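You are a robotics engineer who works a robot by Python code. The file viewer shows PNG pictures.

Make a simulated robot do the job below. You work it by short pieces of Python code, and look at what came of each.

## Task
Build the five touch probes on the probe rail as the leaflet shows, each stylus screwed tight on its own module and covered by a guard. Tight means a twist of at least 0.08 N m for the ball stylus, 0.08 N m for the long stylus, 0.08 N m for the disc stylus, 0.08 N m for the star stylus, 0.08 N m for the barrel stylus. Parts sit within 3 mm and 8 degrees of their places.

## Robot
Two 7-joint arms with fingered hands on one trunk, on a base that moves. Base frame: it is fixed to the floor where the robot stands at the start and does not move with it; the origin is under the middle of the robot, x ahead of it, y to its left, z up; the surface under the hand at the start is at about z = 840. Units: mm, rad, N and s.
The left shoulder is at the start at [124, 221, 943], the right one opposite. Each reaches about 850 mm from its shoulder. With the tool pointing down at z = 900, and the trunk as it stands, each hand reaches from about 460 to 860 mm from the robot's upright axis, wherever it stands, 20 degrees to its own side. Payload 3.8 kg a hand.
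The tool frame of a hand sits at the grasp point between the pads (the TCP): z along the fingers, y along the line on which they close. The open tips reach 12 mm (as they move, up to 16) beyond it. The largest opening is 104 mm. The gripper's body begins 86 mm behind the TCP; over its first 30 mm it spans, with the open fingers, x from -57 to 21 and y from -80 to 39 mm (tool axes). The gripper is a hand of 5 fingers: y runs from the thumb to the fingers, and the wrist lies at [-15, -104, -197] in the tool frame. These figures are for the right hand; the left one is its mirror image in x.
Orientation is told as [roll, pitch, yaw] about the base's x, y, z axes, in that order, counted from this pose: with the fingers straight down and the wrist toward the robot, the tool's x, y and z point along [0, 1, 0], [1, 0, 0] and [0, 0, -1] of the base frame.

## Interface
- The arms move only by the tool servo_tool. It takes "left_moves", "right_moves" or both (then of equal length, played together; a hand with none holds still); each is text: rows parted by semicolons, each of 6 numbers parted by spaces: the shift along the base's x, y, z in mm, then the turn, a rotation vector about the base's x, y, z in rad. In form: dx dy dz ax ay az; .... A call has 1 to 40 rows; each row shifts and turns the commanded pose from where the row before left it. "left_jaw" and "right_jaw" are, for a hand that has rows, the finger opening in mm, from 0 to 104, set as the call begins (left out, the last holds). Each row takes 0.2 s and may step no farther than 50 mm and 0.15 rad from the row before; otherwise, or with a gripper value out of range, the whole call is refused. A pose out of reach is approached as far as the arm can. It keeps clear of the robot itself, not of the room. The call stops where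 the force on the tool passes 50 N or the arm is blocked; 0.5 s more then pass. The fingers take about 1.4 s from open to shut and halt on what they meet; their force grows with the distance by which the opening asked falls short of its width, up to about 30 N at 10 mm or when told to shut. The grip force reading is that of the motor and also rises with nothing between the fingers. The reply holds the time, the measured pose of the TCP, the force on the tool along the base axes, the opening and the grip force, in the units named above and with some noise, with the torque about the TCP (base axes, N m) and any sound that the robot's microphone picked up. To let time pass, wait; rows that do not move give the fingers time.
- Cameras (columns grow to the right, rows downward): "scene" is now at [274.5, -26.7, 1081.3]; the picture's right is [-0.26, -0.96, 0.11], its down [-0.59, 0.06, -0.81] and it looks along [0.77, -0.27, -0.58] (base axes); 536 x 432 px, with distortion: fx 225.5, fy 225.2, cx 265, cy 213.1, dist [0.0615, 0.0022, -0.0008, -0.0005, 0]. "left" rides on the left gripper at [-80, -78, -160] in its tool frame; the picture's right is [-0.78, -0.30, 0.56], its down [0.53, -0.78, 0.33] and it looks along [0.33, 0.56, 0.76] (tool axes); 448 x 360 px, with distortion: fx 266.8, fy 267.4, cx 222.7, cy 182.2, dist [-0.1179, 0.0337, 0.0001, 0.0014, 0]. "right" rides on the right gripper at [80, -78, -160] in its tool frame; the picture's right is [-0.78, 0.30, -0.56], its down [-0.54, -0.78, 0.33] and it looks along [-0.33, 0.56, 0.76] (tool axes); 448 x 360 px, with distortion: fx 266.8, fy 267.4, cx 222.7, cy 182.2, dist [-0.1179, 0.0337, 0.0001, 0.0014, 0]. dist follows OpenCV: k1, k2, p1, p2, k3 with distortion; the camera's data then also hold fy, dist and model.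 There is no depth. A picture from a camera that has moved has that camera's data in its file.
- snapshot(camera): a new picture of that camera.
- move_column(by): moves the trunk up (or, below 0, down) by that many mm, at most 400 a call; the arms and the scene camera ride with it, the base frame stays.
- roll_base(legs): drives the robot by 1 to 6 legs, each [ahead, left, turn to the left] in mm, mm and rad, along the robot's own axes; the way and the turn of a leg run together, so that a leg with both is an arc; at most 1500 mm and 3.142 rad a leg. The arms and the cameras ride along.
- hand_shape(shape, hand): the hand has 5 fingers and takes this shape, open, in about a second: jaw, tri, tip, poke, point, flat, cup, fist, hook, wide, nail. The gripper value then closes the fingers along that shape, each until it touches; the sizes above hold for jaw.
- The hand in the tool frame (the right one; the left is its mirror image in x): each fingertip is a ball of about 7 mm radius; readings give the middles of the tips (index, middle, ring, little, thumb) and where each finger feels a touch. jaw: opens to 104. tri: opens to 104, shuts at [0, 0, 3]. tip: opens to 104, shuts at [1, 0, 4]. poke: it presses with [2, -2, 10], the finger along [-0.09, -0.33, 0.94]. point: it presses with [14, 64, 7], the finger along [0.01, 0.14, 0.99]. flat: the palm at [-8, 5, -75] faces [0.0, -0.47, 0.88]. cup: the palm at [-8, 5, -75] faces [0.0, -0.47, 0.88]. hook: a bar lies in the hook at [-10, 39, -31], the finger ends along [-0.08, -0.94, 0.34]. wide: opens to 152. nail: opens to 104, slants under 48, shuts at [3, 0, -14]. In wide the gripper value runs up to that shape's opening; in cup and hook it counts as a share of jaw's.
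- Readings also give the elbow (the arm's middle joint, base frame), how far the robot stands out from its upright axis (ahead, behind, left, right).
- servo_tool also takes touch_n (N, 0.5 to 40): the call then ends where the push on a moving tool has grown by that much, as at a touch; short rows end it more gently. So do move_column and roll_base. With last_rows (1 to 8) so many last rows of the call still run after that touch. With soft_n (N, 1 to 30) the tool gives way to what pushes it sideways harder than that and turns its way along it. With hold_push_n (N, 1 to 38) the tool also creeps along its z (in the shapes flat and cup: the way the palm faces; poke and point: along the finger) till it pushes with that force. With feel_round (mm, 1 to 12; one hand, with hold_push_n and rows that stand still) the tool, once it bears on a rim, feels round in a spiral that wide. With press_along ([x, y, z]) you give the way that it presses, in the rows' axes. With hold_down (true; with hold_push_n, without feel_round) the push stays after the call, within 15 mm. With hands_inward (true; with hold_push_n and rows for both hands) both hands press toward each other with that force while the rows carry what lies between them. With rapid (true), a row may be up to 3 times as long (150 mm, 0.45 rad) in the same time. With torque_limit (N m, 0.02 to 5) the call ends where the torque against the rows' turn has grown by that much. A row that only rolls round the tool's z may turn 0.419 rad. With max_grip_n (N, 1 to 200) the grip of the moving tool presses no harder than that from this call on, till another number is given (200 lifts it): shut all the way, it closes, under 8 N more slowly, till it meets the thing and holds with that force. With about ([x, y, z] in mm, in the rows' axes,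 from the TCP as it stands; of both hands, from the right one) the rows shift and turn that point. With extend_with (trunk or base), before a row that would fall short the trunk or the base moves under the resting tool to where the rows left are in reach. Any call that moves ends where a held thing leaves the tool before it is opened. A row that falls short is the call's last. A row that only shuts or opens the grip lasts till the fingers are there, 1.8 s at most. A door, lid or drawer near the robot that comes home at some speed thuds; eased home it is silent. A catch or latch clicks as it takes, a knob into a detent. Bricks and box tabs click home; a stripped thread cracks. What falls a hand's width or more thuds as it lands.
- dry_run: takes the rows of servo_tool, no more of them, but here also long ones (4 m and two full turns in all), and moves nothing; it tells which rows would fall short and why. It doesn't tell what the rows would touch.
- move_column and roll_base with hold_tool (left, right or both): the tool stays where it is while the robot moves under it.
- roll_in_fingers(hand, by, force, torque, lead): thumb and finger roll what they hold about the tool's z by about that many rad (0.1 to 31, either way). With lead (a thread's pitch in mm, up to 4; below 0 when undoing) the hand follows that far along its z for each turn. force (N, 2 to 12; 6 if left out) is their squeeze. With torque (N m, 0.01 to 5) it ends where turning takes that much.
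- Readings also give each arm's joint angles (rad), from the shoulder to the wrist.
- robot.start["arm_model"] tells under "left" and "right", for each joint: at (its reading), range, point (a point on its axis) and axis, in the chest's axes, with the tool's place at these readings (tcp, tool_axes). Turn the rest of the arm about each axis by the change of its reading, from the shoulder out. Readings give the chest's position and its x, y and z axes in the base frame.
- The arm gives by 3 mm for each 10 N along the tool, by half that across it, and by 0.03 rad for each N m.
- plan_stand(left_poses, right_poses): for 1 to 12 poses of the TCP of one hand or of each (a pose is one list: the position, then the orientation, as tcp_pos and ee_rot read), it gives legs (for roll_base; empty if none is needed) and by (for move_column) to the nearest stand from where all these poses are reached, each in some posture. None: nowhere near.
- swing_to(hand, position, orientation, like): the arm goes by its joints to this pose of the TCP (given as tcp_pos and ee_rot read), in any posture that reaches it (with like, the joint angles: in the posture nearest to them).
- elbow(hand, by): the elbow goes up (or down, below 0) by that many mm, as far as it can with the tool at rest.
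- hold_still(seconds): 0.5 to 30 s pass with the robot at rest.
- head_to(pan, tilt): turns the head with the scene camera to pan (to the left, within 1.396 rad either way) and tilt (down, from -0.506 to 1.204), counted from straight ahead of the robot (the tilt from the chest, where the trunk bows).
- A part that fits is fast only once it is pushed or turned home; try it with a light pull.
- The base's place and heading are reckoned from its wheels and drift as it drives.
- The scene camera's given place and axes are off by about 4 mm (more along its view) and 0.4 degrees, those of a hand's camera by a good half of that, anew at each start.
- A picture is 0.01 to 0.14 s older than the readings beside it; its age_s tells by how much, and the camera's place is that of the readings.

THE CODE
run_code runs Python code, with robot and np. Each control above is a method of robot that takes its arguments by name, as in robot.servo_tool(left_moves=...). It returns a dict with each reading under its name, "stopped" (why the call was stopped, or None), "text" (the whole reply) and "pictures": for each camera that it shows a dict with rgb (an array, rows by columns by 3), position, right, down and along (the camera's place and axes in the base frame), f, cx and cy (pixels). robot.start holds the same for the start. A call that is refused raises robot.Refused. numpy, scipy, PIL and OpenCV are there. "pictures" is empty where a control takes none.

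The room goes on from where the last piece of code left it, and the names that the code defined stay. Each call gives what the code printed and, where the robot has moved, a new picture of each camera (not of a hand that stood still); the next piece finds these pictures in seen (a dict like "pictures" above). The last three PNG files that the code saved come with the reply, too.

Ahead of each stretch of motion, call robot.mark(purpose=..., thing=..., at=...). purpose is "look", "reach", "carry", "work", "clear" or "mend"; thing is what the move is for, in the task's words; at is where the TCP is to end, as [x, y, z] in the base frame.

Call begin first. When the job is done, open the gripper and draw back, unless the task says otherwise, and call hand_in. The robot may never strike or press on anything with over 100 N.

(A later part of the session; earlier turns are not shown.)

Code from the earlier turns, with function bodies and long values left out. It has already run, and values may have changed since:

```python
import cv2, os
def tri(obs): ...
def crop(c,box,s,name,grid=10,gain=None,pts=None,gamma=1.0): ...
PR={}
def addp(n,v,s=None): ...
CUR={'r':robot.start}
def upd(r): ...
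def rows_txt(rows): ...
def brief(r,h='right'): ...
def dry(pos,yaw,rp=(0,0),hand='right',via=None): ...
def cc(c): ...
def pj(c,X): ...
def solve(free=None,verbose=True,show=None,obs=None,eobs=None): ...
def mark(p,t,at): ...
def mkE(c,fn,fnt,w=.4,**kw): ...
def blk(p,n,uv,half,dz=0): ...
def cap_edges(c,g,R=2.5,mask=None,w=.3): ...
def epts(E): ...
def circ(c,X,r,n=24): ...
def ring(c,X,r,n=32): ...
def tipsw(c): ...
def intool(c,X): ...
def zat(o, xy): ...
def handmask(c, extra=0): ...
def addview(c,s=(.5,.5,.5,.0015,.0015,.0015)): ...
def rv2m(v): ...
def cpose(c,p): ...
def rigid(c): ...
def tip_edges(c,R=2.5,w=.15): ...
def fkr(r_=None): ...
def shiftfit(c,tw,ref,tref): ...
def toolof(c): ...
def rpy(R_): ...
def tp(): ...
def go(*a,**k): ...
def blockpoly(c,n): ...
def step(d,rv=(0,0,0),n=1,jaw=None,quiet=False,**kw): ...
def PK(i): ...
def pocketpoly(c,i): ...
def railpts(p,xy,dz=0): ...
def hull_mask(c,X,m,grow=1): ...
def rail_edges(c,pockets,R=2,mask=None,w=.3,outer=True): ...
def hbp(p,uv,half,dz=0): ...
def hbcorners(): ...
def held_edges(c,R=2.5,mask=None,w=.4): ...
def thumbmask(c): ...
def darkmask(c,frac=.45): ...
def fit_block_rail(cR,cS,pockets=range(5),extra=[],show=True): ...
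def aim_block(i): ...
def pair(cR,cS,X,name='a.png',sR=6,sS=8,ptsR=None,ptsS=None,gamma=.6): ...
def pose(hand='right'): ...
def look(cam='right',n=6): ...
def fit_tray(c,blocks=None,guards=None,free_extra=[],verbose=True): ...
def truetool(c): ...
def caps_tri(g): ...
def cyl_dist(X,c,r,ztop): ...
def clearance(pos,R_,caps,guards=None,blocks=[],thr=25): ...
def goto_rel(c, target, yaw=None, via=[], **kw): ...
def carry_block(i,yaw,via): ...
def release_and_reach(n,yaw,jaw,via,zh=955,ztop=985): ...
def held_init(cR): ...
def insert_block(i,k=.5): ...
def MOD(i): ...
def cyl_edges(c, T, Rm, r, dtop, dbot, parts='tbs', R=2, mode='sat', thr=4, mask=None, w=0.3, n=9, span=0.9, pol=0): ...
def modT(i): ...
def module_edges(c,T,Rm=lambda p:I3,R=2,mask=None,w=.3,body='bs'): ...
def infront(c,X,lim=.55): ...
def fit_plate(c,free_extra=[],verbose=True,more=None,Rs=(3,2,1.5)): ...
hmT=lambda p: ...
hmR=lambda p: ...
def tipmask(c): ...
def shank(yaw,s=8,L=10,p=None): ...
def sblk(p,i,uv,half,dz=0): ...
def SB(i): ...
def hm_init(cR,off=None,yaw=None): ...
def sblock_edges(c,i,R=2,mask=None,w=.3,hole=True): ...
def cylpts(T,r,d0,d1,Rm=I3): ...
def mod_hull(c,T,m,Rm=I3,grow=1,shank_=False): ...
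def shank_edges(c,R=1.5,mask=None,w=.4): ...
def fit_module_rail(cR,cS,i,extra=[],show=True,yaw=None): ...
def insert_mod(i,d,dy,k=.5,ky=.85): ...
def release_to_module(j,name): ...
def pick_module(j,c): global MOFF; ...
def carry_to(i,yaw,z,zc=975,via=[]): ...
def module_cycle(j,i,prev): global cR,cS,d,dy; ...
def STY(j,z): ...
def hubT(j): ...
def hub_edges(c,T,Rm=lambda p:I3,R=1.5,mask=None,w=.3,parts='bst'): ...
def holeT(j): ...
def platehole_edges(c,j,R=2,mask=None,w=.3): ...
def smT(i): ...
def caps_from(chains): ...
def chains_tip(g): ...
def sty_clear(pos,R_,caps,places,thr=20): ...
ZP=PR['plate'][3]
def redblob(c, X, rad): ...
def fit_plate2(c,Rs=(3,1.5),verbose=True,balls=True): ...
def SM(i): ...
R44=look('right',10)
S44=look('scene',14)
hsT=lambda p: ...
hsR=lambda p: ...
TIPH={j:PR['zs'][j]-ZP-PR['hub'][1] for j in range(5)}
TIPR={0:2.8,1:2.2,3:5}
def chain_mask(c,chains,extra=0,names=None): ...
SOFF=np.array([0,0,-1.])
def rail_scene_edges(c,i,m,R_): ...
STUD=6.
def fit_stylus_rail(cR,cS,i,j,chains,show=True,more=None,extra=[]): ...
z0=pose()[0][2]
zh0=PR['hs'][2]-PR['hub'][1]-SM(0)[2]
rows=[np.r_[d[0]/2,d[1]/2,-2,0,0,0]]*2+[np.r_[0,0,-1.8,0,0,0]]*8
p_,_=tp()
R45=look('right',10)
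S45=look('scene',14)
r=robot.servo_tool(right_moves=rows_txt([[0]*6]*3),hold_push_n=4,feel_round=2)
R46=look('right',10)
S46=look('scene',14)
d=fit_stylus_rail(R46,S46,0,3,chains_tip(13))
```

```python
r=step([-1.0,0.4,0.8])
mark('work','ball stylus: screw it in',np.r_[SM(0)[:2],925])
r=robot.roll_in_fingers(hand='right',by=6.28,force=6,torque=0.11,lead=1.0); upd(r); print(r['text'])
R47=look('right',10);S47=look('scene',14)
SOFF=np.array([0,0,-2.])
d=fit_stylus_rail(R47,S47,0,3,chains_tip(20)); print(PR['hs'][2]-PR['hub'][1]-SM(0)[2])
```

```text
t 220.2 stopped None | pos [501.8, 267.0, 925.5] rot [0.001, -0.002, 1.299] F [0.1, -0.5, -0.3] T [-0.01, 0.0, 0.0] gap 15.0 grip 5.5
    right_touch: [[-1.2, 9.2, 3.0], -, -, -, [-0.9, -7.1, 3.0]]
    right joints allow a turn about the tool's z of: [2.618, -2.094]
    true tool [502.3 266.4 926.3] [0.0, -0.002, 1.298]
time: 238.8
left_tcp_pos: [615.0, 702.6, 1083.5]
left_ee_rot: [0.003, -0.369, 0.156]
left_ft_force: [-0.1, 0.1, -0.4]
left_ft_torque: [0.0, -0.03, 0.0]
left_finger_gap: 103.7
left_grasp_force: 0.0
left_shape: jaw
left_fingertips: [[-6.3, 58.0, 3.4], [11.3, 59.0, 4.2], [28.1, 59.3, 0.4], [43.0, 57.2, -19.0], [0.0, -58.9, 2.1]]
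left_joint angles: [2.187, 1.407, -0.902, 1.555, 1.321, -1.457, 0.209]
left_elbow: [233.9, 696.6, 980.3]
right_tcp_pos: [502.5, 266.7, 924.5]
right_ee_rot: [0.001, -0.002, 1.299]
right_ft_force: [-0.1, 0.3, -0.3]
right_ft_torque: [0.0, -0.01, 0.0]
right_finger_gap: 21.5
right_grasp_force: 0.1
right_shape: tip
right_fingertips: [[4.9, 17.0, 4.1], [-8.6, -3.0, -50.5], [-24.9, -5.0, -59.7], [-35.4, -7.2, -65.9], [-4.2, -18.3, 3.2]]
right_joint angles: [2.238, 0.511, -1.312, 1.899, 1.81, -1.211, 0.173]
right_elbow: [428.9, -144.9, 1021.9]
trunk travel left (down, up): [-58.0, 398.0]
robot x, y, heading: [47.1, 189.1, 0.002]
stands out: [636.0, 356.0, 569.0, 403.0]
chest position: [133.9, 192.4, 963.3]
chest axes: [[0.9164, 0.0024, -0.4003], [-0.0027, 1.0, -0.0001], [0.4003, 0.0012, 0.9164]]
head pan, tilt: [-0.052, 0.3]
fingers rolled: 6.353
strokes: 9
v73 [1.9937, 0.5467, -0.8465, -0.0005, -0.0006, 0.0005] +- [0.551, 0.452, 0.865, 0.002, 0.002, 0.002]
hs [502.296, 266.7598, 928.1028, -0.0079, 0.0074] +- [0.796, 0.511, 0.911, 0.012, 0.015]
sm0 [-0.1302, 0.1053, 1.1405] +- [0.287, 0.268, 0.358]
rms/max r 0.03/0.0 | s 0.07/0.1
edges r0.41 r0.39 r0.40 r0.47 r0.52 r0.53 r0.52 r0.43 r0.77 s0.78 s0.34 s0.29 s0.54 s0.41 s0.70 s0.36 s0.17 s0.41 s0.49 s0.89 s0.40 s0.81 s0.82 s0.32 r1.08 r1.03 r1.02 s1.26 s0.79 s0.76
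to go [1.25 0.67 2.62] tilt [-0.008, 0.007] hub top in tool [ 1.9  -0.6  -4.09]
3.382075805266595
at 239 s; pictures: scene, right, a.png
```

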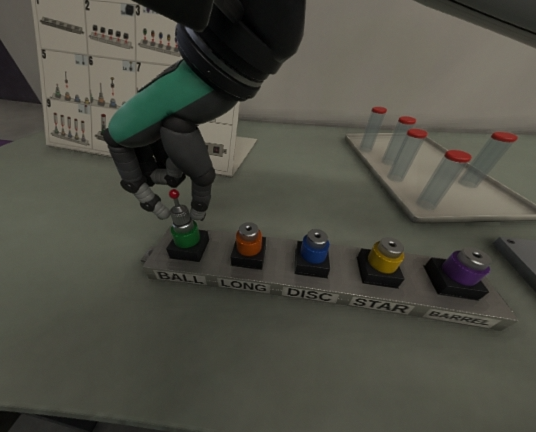

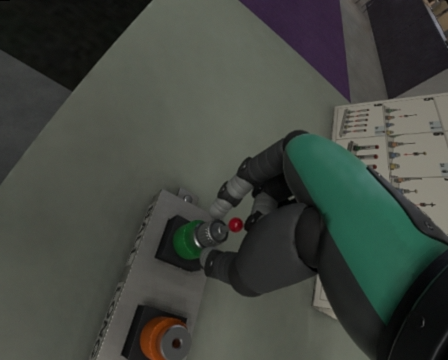

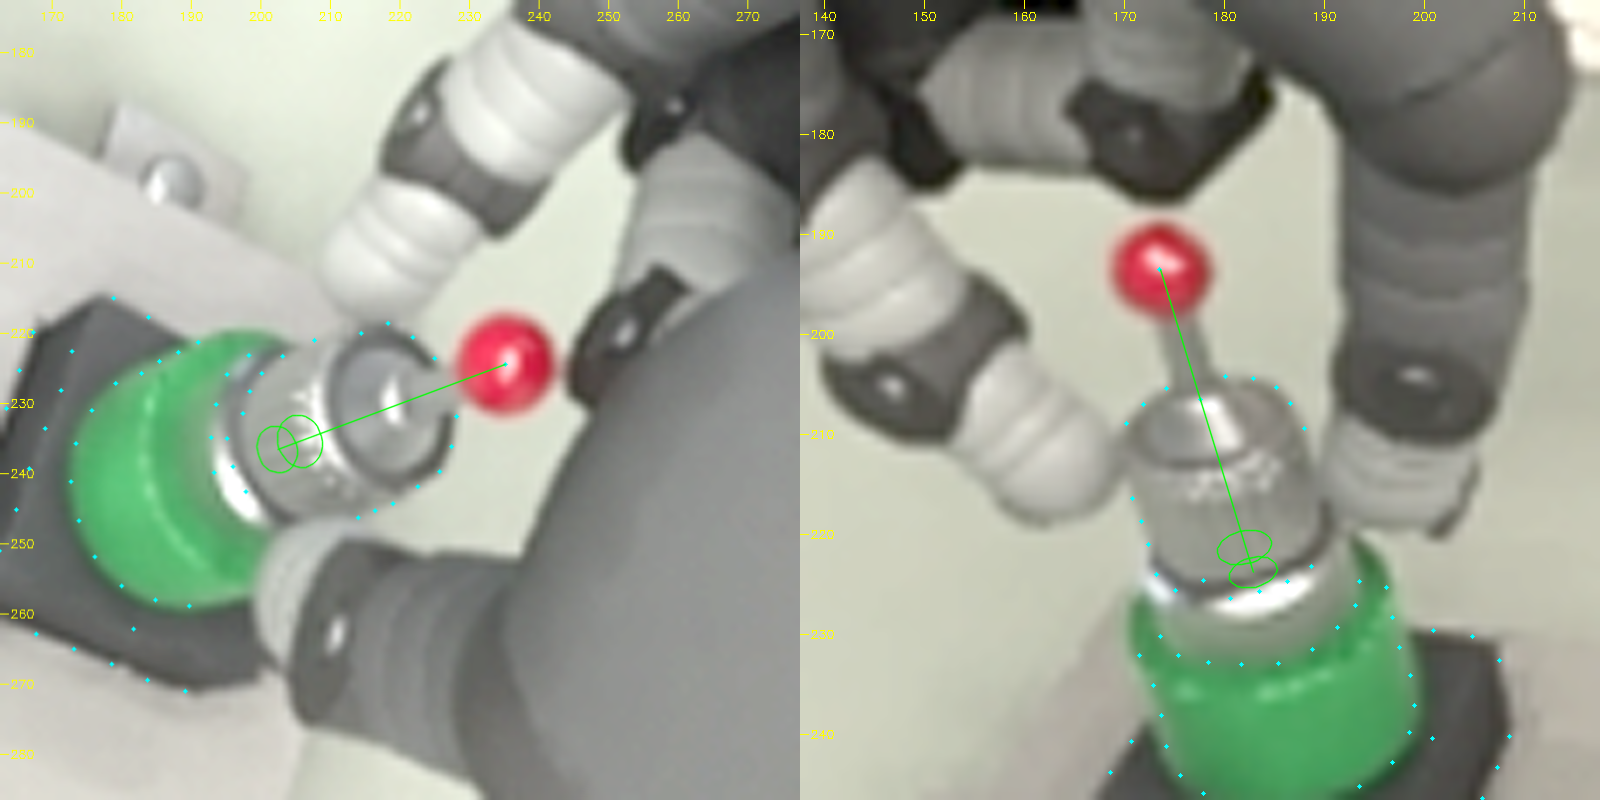

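```python
import inspect
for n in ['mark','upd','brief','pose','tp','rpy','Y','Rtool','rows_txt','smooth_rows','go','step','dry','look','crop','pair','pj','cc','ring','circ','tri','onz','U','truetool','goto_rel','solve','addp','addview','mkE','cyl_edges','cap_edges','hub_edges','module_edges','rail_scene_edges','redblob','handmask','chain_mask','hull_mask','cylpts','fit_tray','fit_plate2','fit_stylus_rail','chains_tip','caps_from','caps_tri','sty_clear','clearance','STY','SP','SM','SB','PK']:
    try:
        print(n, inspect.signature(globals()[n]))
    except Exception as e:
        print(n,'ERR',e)
print(CUR['r']['text'])
print({k:(np.round(v,2) if hasattr(v,'__len__') else v) for k,v in PR.items() if not k.startswith('v')} if len(PR)<80 else list(PR.keys()))
cR=look('right',3); cS=look('scene',3)
pair(cR,cS,SM(0)+np.array([0,0,10]),6,10)
```

```text
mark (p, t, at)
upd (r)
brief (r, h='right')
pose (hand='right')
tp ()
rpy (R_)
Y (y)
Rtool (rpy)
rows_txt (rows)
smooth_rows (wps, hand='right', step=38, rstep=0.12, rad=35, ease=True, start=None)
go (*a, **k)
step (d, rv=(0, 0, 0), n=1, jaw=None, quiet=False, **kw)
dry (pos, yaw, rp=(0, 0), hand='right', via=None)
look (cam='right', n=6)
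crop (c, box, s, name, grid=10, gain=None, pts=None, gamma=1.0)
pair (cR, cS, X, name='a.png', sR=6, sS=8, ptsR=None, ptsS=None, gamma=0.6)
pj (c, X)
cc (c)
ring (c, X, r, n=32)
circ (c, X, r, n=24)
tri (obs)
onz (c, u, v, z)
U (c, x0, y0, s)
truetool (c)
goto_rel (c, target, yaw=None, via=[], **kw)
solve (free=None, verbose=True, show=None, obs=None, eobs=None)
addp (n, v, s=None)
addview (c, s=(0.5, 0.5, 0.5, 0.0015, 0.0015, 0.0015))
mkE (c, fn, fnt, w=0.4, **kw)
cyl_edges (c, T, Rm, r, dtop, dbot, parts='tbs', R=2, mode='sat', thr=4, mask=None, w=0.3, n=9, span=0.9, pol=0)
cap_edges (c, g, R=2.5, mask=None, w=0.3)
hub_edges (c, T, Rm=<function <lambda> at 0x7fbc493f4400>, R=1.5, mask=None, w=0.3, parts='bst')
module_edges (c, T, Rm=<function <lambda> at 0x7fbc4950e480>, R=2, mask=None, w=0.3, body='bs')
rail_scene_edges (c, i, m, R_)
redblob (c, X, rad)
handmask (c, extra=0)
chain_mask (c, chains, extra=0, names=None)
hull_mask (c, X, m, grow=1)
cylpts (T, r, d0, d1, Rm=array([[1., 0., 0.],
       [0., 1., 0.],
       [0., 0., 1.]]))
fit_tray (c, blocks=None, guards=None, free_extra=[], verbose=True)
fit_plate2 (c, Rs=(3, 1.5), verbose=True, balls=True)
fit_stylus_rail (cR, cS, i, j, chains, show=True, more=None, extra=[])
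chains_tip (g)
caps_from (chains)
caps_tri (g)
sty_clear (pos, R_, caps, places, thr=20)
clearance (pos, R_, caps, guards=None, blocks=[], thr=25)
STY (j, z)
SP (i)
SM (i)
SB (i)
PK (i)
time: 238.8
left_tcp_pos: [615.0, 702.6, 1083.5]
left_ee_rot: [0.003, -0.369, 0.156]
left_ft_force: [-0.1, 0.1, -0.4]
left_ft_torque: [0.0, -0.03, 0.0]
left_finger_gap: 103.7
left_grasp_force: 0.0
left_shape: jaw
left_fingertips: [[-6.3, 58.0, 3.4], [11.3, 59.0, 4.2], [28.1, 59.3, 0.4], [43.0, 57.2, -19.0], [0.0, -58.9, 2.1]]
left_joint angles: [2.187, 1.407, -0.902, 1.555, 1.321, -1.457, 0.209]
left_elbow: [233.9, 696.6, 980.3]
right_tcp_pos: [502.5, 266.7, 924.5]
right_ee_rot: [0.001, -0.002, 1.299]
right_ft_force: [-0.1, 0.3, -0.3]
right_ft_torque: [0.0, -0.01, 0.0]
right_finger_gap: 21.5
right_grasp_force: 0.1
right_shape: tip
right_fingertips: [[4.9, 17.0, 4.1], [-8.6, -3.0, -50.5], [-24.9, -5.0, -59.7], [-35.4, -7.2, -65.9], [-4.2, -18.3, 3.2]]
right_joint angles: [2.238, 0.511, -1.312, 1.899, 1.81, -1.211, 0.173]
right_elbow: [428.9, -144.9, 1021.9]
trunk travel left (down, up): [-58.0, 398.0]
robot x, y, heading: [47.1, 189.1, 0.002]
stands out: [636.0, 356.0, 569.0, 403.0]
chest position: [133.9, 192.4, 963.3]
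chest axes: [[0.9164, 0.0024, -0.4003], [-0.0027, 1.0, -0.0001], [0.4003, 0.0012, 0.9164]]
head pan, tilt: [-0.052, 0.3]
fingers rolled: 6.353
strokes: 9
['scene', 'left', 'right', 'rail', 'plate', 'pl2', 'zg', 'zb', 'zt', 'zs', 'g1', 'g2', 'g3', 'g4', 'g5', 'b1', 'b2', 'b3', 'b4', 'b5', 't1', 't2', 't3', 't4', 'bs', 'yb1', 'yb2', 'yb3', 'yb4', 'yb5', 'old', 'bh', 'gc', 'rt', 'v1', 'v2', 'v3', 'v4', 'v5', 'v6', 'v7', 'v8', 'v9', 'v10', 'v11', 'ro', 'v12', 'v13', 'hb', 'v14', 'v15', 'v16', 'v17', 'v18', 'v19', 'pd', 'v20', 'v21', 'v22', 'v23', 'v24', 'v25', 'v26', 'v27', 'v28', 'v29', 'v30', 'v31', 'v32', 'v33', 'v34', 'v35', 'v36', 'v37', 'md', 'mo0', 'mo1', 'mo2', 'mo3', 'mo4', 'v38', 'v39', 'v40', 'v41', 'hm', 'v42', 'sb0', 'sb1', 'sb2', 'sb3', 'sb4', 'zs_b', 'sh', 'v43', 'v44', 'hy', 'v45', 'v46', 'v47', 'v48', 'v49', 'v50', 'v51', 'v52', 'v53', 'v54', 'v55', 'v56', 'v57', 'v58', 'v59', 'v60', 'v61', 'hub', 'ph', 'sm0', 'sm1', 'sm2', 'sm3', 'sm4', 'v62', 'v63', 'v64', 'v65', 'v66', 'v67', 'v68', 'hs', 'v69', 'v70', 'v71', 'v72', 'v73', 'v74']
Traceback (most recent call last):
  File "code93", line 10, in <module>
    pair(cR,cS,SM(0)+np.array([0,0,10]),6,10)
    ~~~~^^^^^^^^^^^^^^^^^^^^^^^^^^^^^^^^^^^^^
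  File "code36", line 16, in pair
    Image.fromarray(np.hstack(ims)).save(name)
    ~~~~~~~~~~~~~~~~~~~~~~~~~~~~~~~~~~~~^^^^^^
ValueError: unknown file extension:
at 239 s; pictures: none, as the robot has not moved
```

```python
pair(cR,cS,SM(0)+np.array([0,0,10]))
from PIL import Image
Image.fromarray(np.clip(cS['rgb'],0,255).astype(np.uint8)).resize((1072,864),Image.BICUBIC).save('b.png')
Image.fromarray(np.clip(cR['rgb'],0,255).astype(np.uint8)).resize((896,720),Image.BICUBIC).save('c.png')
import dis
print(PR['hub'],PR['hs'],SM(0),pose())
```

```text
[ 8.35 14.7 ] [502.3  266.76 928.1   -0.01   0.01] [503.39 267.27 910.02] (array([502.24, 266.31, 924.84]), array([[-0.96,  0.27,  0.  ],
       [ 0.27,  0.96,  0.  ],
       [ 0.  ,  0.  , -1.  ]]))
at 239 s; pictures: a.png, b.png, c.png
```

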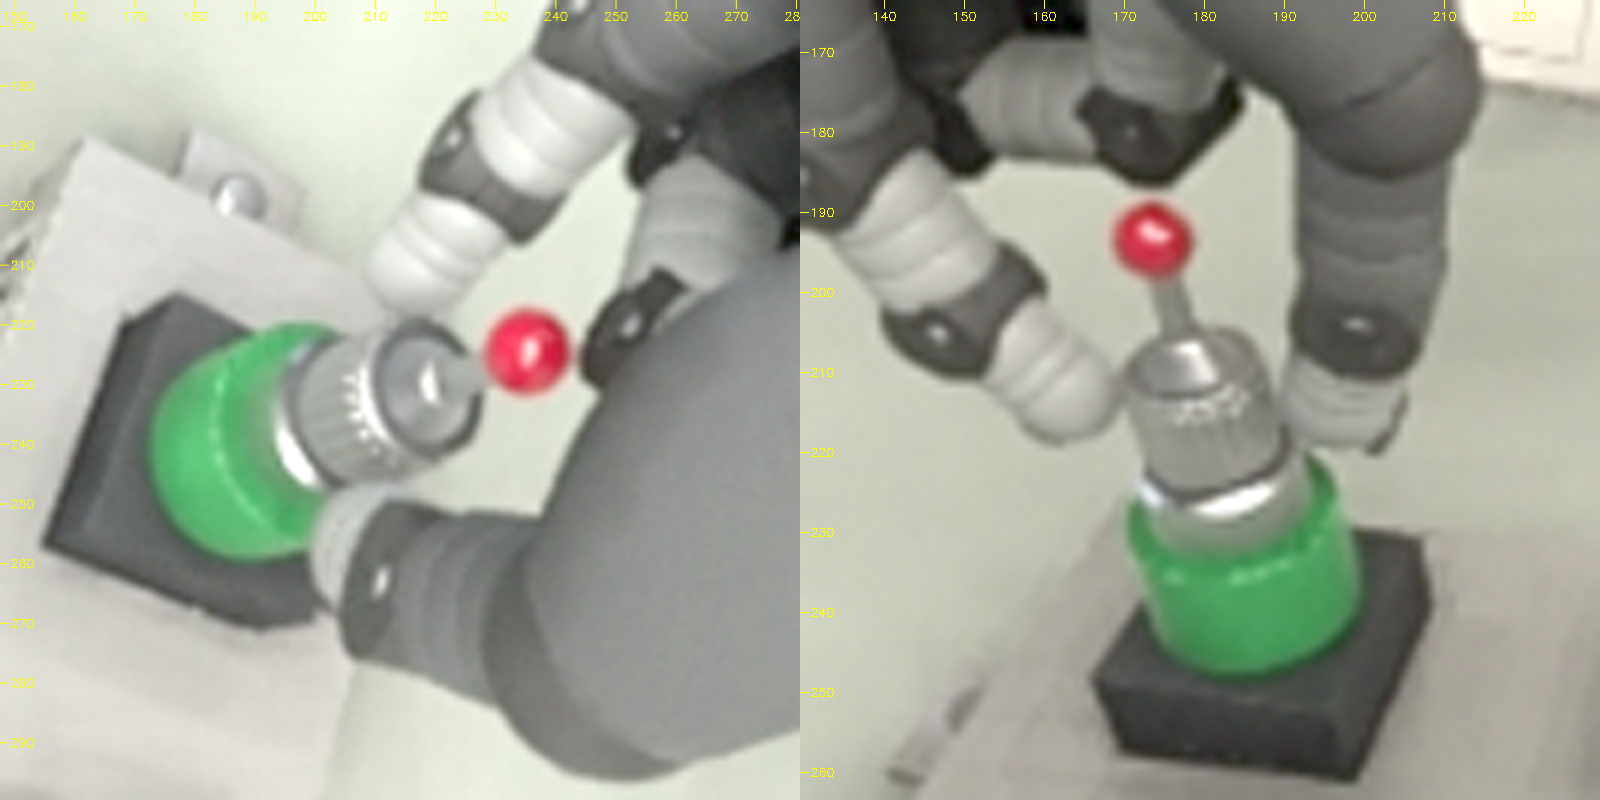

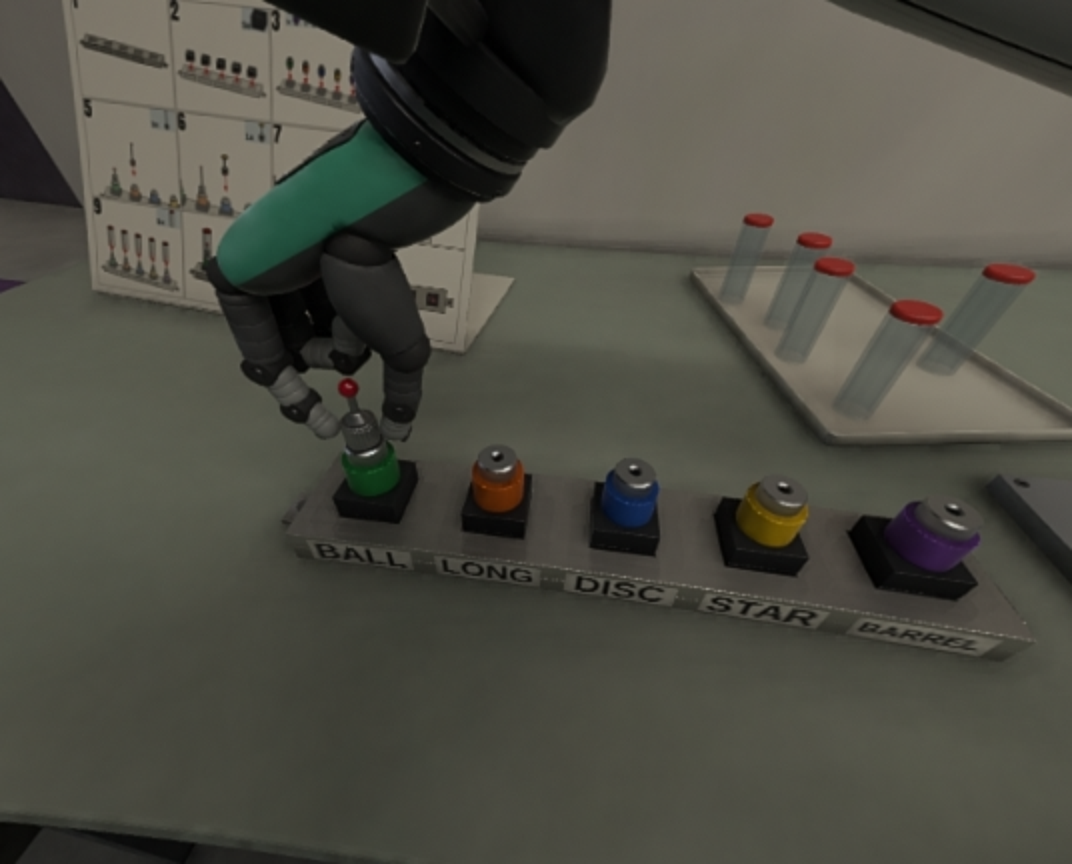

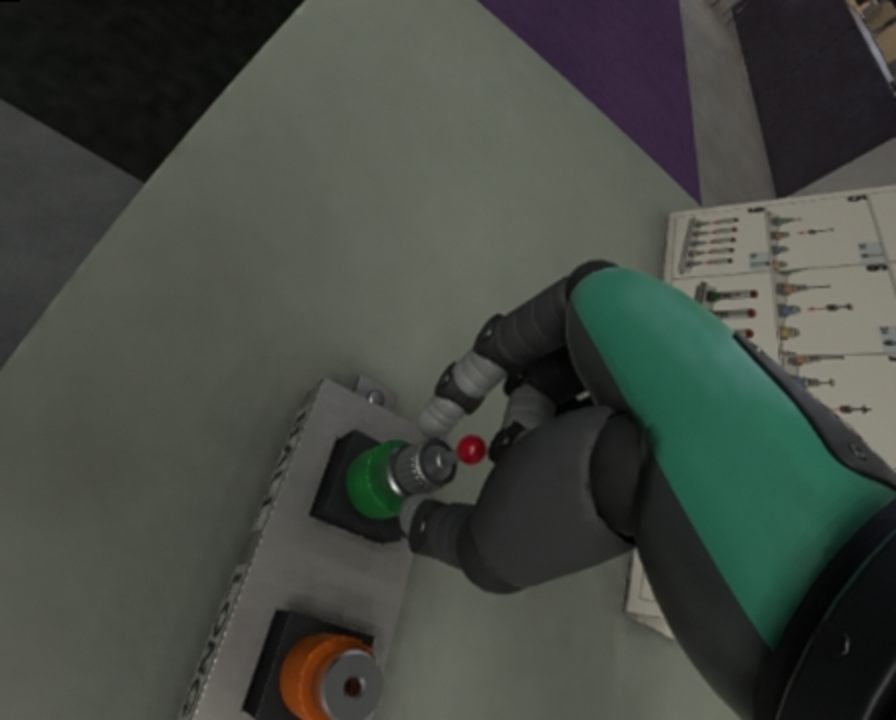

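```python
S_b0=cS; R_b0=cR
mark('work','ball stylus',[503,267,923])
r=robot.roll_in_fingers(hand='right',by=12.6,force=6,torque=0.11,lead=0.6)
upd(r); print(r['stopped']); print('\n'.join(l for l in r['text'].split('\n') if not l.startswith('left')))
cR=look('right',4); cS=look('scene',4)
pair(cR,cS,SM(0)+np.array([0,0,10]))
```

```text
the grip shut on nothing
time: 289.6
right_tcp_pos: [505.5, 267.0, 924.5]
right_ee_rot: [0.002, 0.001, 1.765]
right_ft_force: [1.0, -0.7, 0.6]
right_mean force: [1.15, -0.01, 0.5]
right_ft_torque: [0.0, -0.03, 0.02]
right_finger_gap: 0.0
right_grasp_force: 8.6
right_shape: tip
right_fingertips: [[2.6, 1.6, 3.8], [-8.6, -3.5, -47.5], [-24.4, -6.7, -56.3], [-35.8, -8.7, -63.0], [-1.9, -8.5, 4.2]]
right_joint angles: [2.082, 0.405, -1.176, 1.705, 1.979, -1.388, -0.377]
right_elbow: [446.7, -118.0, 988.3]
trunk travel left (down, up): [-58.0, 398.0]
robot x, y, heading: [47.1, 189.1, 0.002]
stands out: [636.0, 356.0, 569.0, 382.0]
chest position: [134.0, 192.4, 963.2]
chest axes: [[0.9163, 0.0024, -0.4004], [-0.0026, 1.0, -0.0002], [0.4004, 0.0012, 0.9163]]
head pan, tilt: [-0.052, 0.3]
fingers rolled: 8.046
strokes: 11
stopped: the grip shut on nothing
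at 293 s; pictures: scene, right, a.png
```

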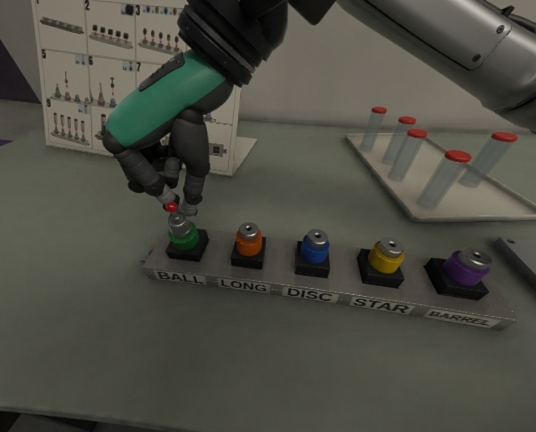

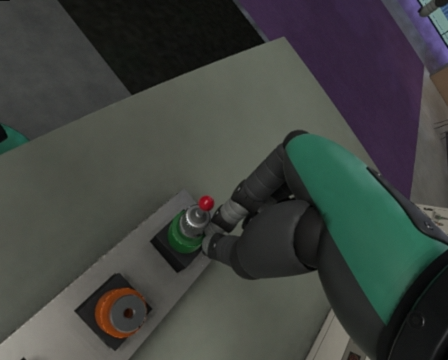

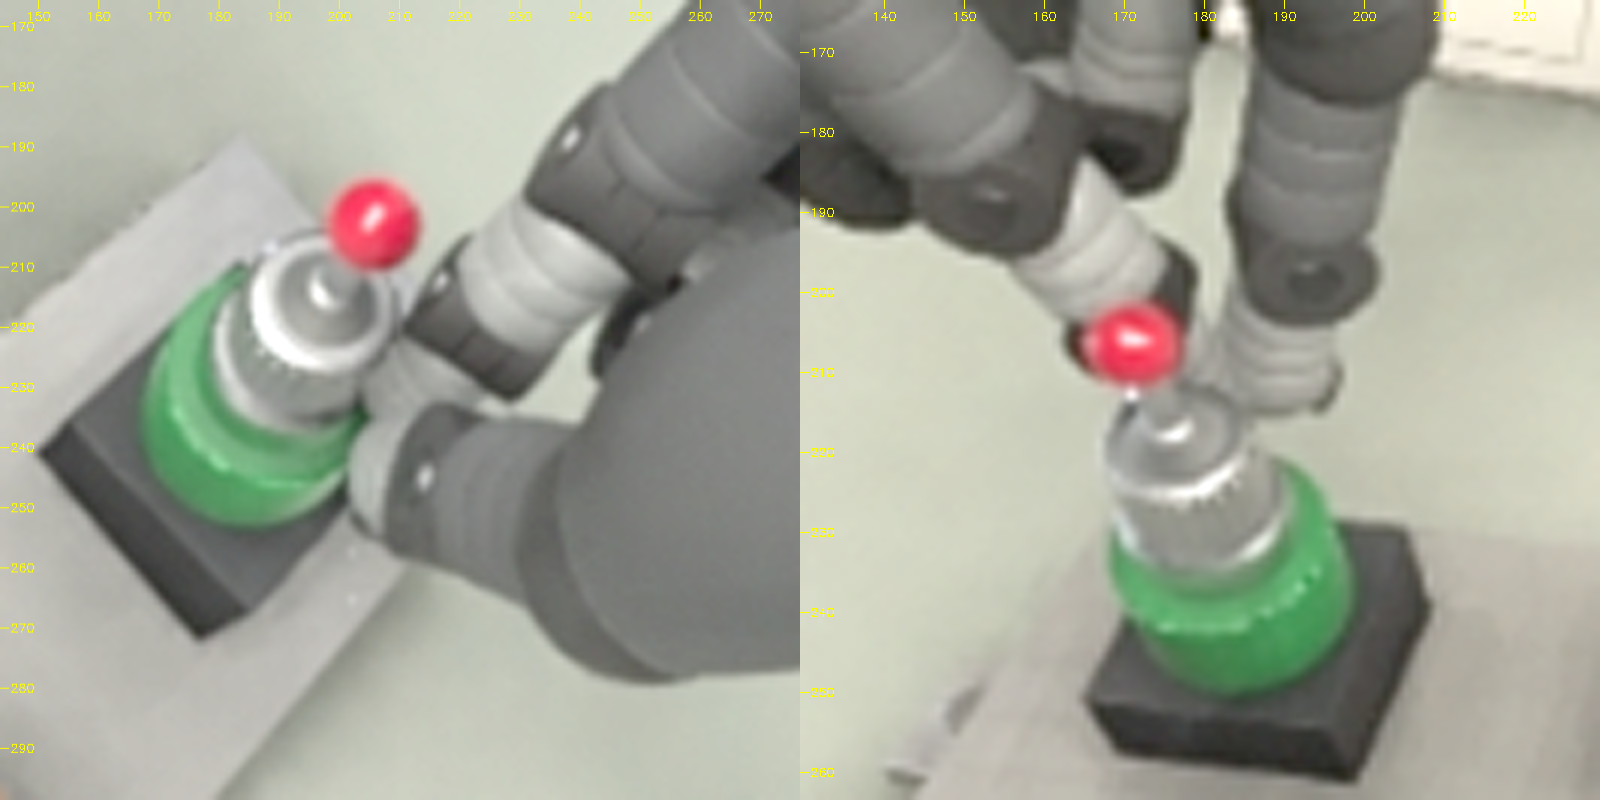

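```python
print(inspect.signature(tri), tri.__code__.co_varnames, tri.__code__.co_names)
for nm,a,b in [('ball',(205.7,203),(171.2,206.5)),('hubtop',(197.3,214.5),(176,218.2))]:
    print(nm,tri([(cR,*a),(cS,*b)]) if True else None)
print('before', tri([(R_b0,235.3,224.5),(S_b0,173.6,193.6)]))
print(truetool(cR))
crop(cS,(150,185,225,275),11,'b.png',gamma=0.5)
crop(cR,(135,180,235,285),9,'c.png',gamma=0.5)
```

```text
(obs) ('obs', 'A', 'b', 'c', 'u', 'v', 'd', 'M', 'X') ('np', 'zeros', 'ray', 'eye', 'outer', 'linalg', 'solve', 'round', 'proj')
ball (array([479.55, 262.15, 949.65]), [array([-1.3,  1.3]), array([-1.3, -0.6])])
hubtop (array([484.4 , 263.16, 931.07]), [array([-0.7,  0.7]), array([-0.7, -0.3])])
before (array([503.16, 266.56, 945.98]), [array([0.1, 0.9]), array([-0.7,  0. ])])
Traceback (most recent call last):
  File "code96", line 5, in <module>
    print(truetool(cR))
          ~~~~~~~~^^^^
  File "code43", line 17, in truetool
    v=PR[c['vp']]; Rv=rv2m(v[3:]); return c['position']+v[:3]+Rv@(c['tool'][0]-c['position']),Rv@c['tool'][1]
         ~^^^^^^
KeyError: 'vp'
at 293 s; pictures: none, as the robot has not moved
```

```python
cR=look('right',8); cS=look('scene',8)
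crop(cS,(150,185,225,275),11,'b.png',gamma=0.5)
crop(cR,(135,180,235,285),9,'c.png',gamma=0.5)
import dis,io
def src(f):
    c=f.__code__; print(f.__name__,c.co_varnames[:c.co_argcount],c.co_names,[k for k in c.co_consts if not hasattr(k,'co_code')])
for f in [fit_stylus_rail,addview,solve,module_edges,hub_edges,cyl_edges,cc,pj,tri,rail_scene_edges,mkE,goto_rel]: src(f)
print(cR['position'],cS['position'])
```

```text
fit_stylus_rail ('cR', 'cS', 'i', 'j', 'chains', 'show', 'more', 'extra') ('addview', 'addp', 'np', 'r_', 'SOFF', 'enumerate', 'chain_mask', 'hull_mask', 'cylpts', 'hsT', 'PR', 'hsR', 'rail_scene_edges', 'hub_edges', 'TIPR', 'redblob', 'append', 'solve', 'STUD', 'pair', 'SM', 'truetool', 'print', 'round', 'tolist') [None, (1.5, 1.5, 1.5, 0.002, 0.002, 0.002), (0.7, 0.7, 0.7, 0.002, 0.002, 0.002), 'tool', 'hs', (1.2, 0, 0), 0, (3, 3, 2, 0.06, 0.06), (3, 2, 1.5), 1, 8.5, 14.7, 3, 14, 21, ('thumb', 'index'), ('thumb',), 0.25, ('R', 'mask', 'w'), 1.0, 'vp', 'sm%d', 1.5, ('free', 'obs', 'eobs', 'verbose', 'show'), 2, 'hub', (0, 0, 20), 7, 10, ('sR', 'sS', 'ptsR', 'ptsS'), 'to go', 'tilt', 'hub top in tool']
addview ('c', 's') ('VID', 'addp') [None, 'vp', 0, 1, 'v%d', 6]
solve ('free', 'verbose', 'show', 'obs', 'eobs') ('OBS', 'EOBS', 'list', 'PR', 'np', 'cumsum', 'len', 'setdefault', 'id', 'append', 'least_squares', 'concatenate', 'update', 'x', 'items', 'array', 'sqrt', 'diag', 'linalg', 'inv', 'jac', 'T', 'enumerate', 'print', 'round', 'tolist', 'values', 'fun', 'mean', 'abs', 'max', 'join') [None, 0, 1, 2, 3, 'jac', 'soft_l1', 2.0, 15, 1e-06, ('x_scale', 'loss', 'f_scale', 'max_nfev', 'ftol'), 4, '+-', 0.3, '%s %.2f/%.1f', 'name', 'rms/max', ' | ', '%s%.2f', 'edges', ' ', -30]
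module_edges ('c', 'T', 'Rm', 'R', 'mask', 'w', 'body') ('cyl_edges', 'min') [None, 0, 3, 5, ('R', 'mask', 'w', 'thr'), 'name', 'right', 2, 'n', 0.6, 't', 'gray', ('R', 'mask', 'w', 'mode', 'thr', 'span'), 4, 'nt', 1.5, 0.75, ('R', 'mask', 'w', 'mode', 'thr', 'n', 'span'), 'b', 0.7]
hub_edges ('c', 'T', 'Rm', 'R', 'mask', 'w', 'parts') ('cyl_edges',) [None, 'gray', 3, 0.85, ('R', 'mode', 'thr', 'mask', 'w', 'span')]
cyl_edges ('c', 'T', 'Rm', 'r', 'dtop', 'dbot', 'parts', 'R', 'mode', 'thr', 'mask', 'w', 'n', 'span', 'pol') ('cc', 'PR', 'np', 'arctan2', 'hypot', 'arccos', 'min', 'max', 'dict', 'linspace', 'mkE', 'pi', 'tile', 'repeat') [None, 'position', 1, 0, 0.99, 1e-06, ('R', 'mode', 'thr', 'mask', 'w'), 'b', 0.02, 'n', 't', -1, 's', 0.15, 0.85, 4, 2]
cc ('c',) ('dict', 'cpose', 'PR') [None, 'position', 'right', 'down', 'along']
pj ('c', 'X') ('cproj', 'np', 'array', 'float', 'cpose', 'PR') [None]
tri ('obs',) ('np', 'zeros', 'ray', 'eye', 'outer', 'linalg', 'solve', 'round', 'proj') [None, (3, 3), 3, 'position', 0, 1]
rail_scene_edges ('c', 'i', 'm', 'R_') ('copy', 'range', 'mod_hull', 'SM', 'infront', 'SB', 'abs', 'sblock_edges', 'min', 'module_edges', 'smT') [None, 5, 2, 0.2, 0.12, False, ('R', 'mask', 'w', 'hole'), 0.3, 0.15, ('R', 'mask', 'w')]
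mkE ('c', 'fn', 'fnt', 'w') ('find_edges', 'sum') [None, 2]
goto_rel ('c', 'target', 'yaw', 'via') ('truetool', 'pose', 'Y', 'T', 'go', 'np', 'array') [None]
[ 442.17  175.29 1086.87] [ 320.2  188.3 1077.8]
at 299 s; pictures: b.png, c.png
```

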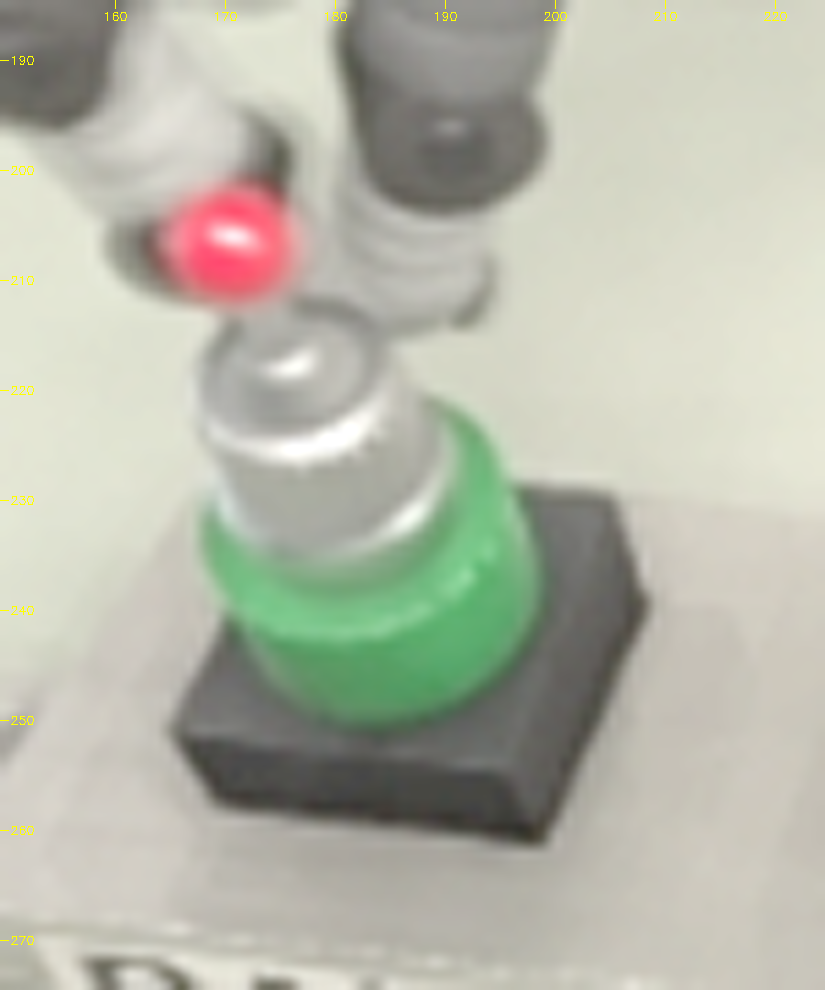

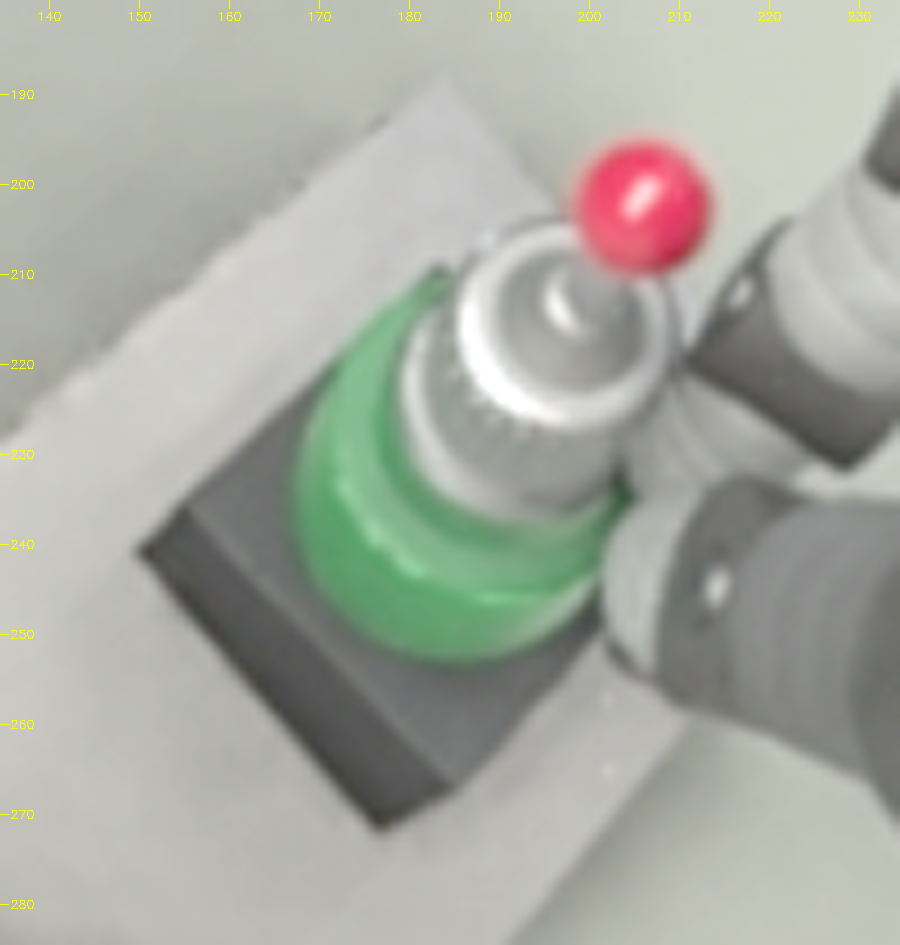

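```python
mark('mend','ball stylus',[505,267,925])
r=robot.servo_tool(right_moves='0 0 0 0 0 0;0 0 0 0 0 0',right_jaw=11); upd(r); brief(r)
r=robot.servo_tool(right_moves='0 0 0 0 0 0;0 0 0 0 0 0',right_jaw=30); upd(r); brief(r)
print([l for l in r['text'].split('\n') if 'sound' in l or 'heard' in l])
cR=look('right',4); cS=look('scene',4)
pair(cR,cS,SM(0)+np.array([0,0,10]))
```

```text
t 299.9 stopped None | pos [505.1, 267.1, 924.6] rot [0.002, 0.001, 1.765] F [0.6, -0.4, -0.6] T [-0.01, 0.0, -0.01] gap 13.0 grip 0.1
    right_mean force: [0.45, 0.04, 0.08]
    right joints allow a turn about the tool's z of: [3.142, -1.571]
t 300.9 stopped None | pos [505.1, 267.1, 924.6] rot [0.002, 0.001, 1.765] F [0.2, 0.2, 0.4] T [-0.03, 0.01, 0.02] gap 31.5 grip 0.1
    right_mean force: [0.04, 0.02, -0.13]
    right joints allow a turn about the tool's z of: [3.142, -1.571]
[]
at 301 s; pictures: scene, right, a.png
```

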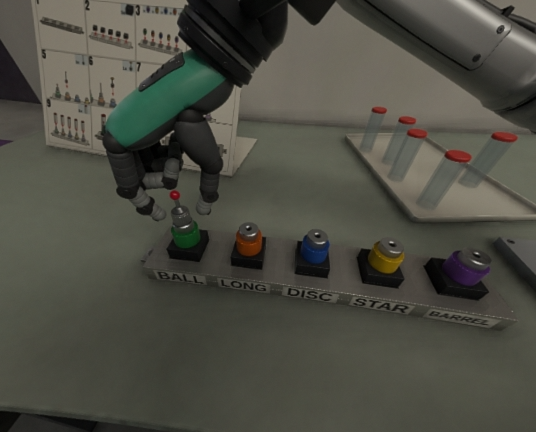

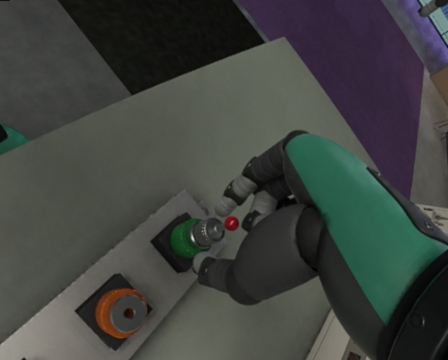

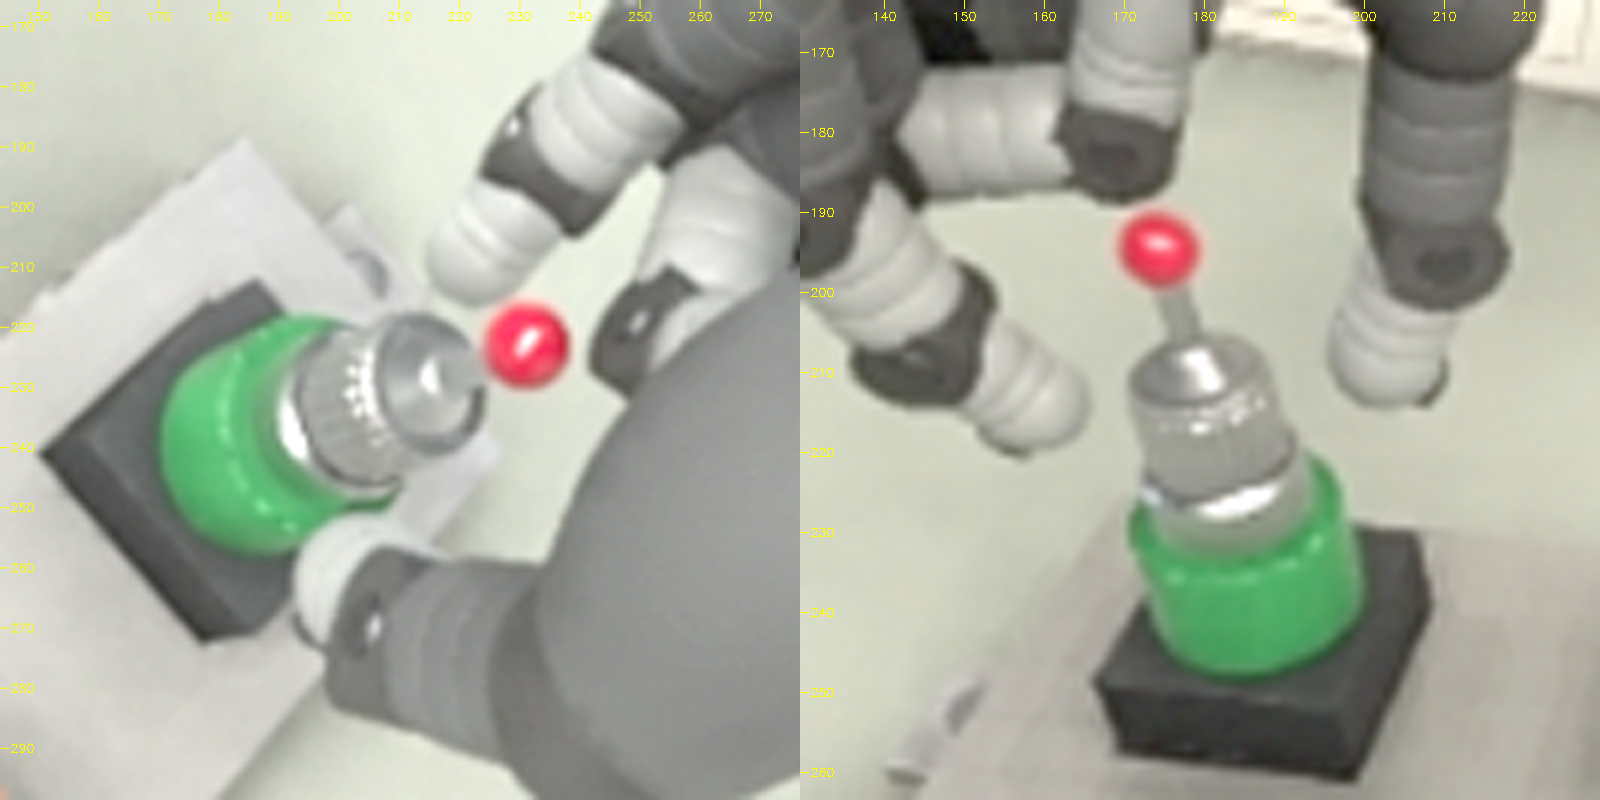

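```python
res=fit_stylus_rail(cR,cS,0,3,chains_tip(31.5))
print(res,PR['hs'],PR['sm0'],SM(0), 'gap',PR['hs'][2]-PR['hub'][1]-SM(0)[2])
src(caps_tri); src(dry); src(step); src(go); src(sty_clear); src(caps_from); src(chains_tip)
for g in (17,34):
    print(g,[ (c[0] if isinstance(c[0],str) else '',[np.round(x,1).tolist() if hasattr(x,'__len__') else x for x in c]) for c in caps_tri(g)])
```

```text
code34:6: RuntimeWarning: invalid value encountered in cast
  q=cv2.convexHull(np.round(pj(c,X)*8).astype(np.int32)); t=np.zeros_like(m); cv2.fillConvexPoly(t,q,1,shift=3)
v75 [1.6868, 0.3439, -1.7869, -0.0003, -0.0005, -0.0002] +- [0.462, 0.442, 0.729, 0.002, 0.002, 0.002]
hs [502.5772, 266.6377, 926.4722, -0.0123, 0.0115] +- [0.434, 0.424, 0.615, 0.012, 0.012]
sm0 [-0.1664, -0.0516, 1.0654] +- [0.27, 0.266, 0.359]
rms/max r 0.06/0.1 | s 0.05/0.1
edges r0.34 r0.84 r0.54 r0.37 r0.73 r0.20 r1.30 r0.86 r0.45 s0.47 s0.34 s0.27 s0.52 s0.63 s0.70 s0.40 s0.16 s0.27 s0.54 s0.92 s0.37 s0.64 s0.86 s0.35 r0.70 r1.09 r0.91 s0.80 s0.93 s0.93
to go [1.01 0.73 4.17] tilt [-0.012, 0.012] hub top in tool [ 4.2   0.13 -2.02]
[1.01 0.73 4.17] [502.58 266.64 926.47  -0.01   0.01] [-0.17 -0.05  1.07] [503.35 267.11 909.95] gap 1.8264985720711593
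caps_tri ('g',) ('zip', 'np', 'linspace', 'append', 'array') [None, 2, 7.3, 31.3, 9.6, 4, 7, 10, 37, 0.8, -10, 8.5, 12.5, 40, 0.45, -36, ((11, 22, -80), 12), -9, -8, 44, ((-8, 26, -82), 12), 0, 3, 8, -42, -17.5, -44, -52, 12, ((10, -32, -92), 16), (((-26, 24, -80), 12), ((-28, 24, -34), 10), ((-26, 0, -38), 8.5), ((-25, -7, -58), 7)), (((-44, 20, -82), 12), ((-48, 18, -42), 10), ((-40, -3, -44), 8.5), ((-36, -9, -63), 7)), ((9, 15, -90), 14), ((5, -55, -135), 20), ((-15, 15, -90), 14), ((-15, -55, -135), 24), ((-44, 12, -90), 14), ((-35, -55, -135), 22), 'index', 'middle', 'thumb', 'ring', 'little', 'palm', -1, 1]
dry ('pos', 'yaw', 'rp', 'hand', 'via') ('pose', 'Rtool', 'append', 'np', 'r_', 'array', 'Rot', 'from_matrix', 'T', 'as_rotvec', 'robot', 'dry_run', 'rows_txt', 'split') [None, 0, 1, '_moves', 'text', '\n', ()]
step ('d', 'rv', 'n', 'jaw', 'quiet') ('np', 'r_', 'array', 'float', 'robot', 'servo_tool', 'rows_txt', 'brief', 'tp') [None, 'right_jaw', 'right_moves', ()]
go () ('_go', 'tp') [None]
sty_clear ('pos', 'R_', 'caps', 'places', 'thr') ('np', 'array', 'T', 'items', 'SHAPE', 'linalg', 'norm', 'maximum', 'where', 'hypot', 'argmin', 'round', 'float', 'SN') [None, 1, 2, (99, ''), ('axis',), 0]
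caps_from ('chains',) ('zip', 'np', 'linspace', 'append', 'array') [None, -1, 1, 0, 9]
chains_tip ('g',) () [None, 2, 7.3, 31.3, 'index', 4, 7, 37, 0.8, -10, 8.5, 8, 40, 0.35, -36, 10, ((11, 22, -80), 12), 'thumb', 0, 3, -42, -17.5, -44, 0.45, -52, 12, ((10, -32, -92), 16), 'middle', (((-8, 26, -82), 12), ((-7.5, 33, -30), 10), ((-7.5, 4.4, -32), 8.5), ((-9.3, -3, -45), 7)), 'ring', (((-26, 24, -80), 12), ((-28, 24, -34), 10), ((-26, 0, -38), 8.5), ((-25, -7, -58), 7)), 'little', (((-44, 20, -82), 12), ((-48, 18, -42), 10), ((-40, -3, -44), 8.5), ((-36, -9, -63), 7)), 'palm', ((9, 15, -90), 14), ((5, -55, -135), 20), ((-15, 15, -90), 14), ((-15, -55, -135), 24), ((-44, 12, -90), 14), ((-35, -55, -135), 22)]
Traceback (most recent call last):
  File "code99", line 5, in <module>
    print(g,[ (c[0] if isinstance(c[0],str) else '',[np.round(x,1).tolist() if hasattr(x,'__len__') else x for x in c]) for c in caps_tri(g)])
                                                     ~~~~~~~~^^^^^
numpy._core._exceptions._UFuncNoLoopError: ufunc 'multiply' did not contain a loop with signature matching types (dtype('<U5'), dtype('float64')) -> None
at 301 s; pictures: a.png
```

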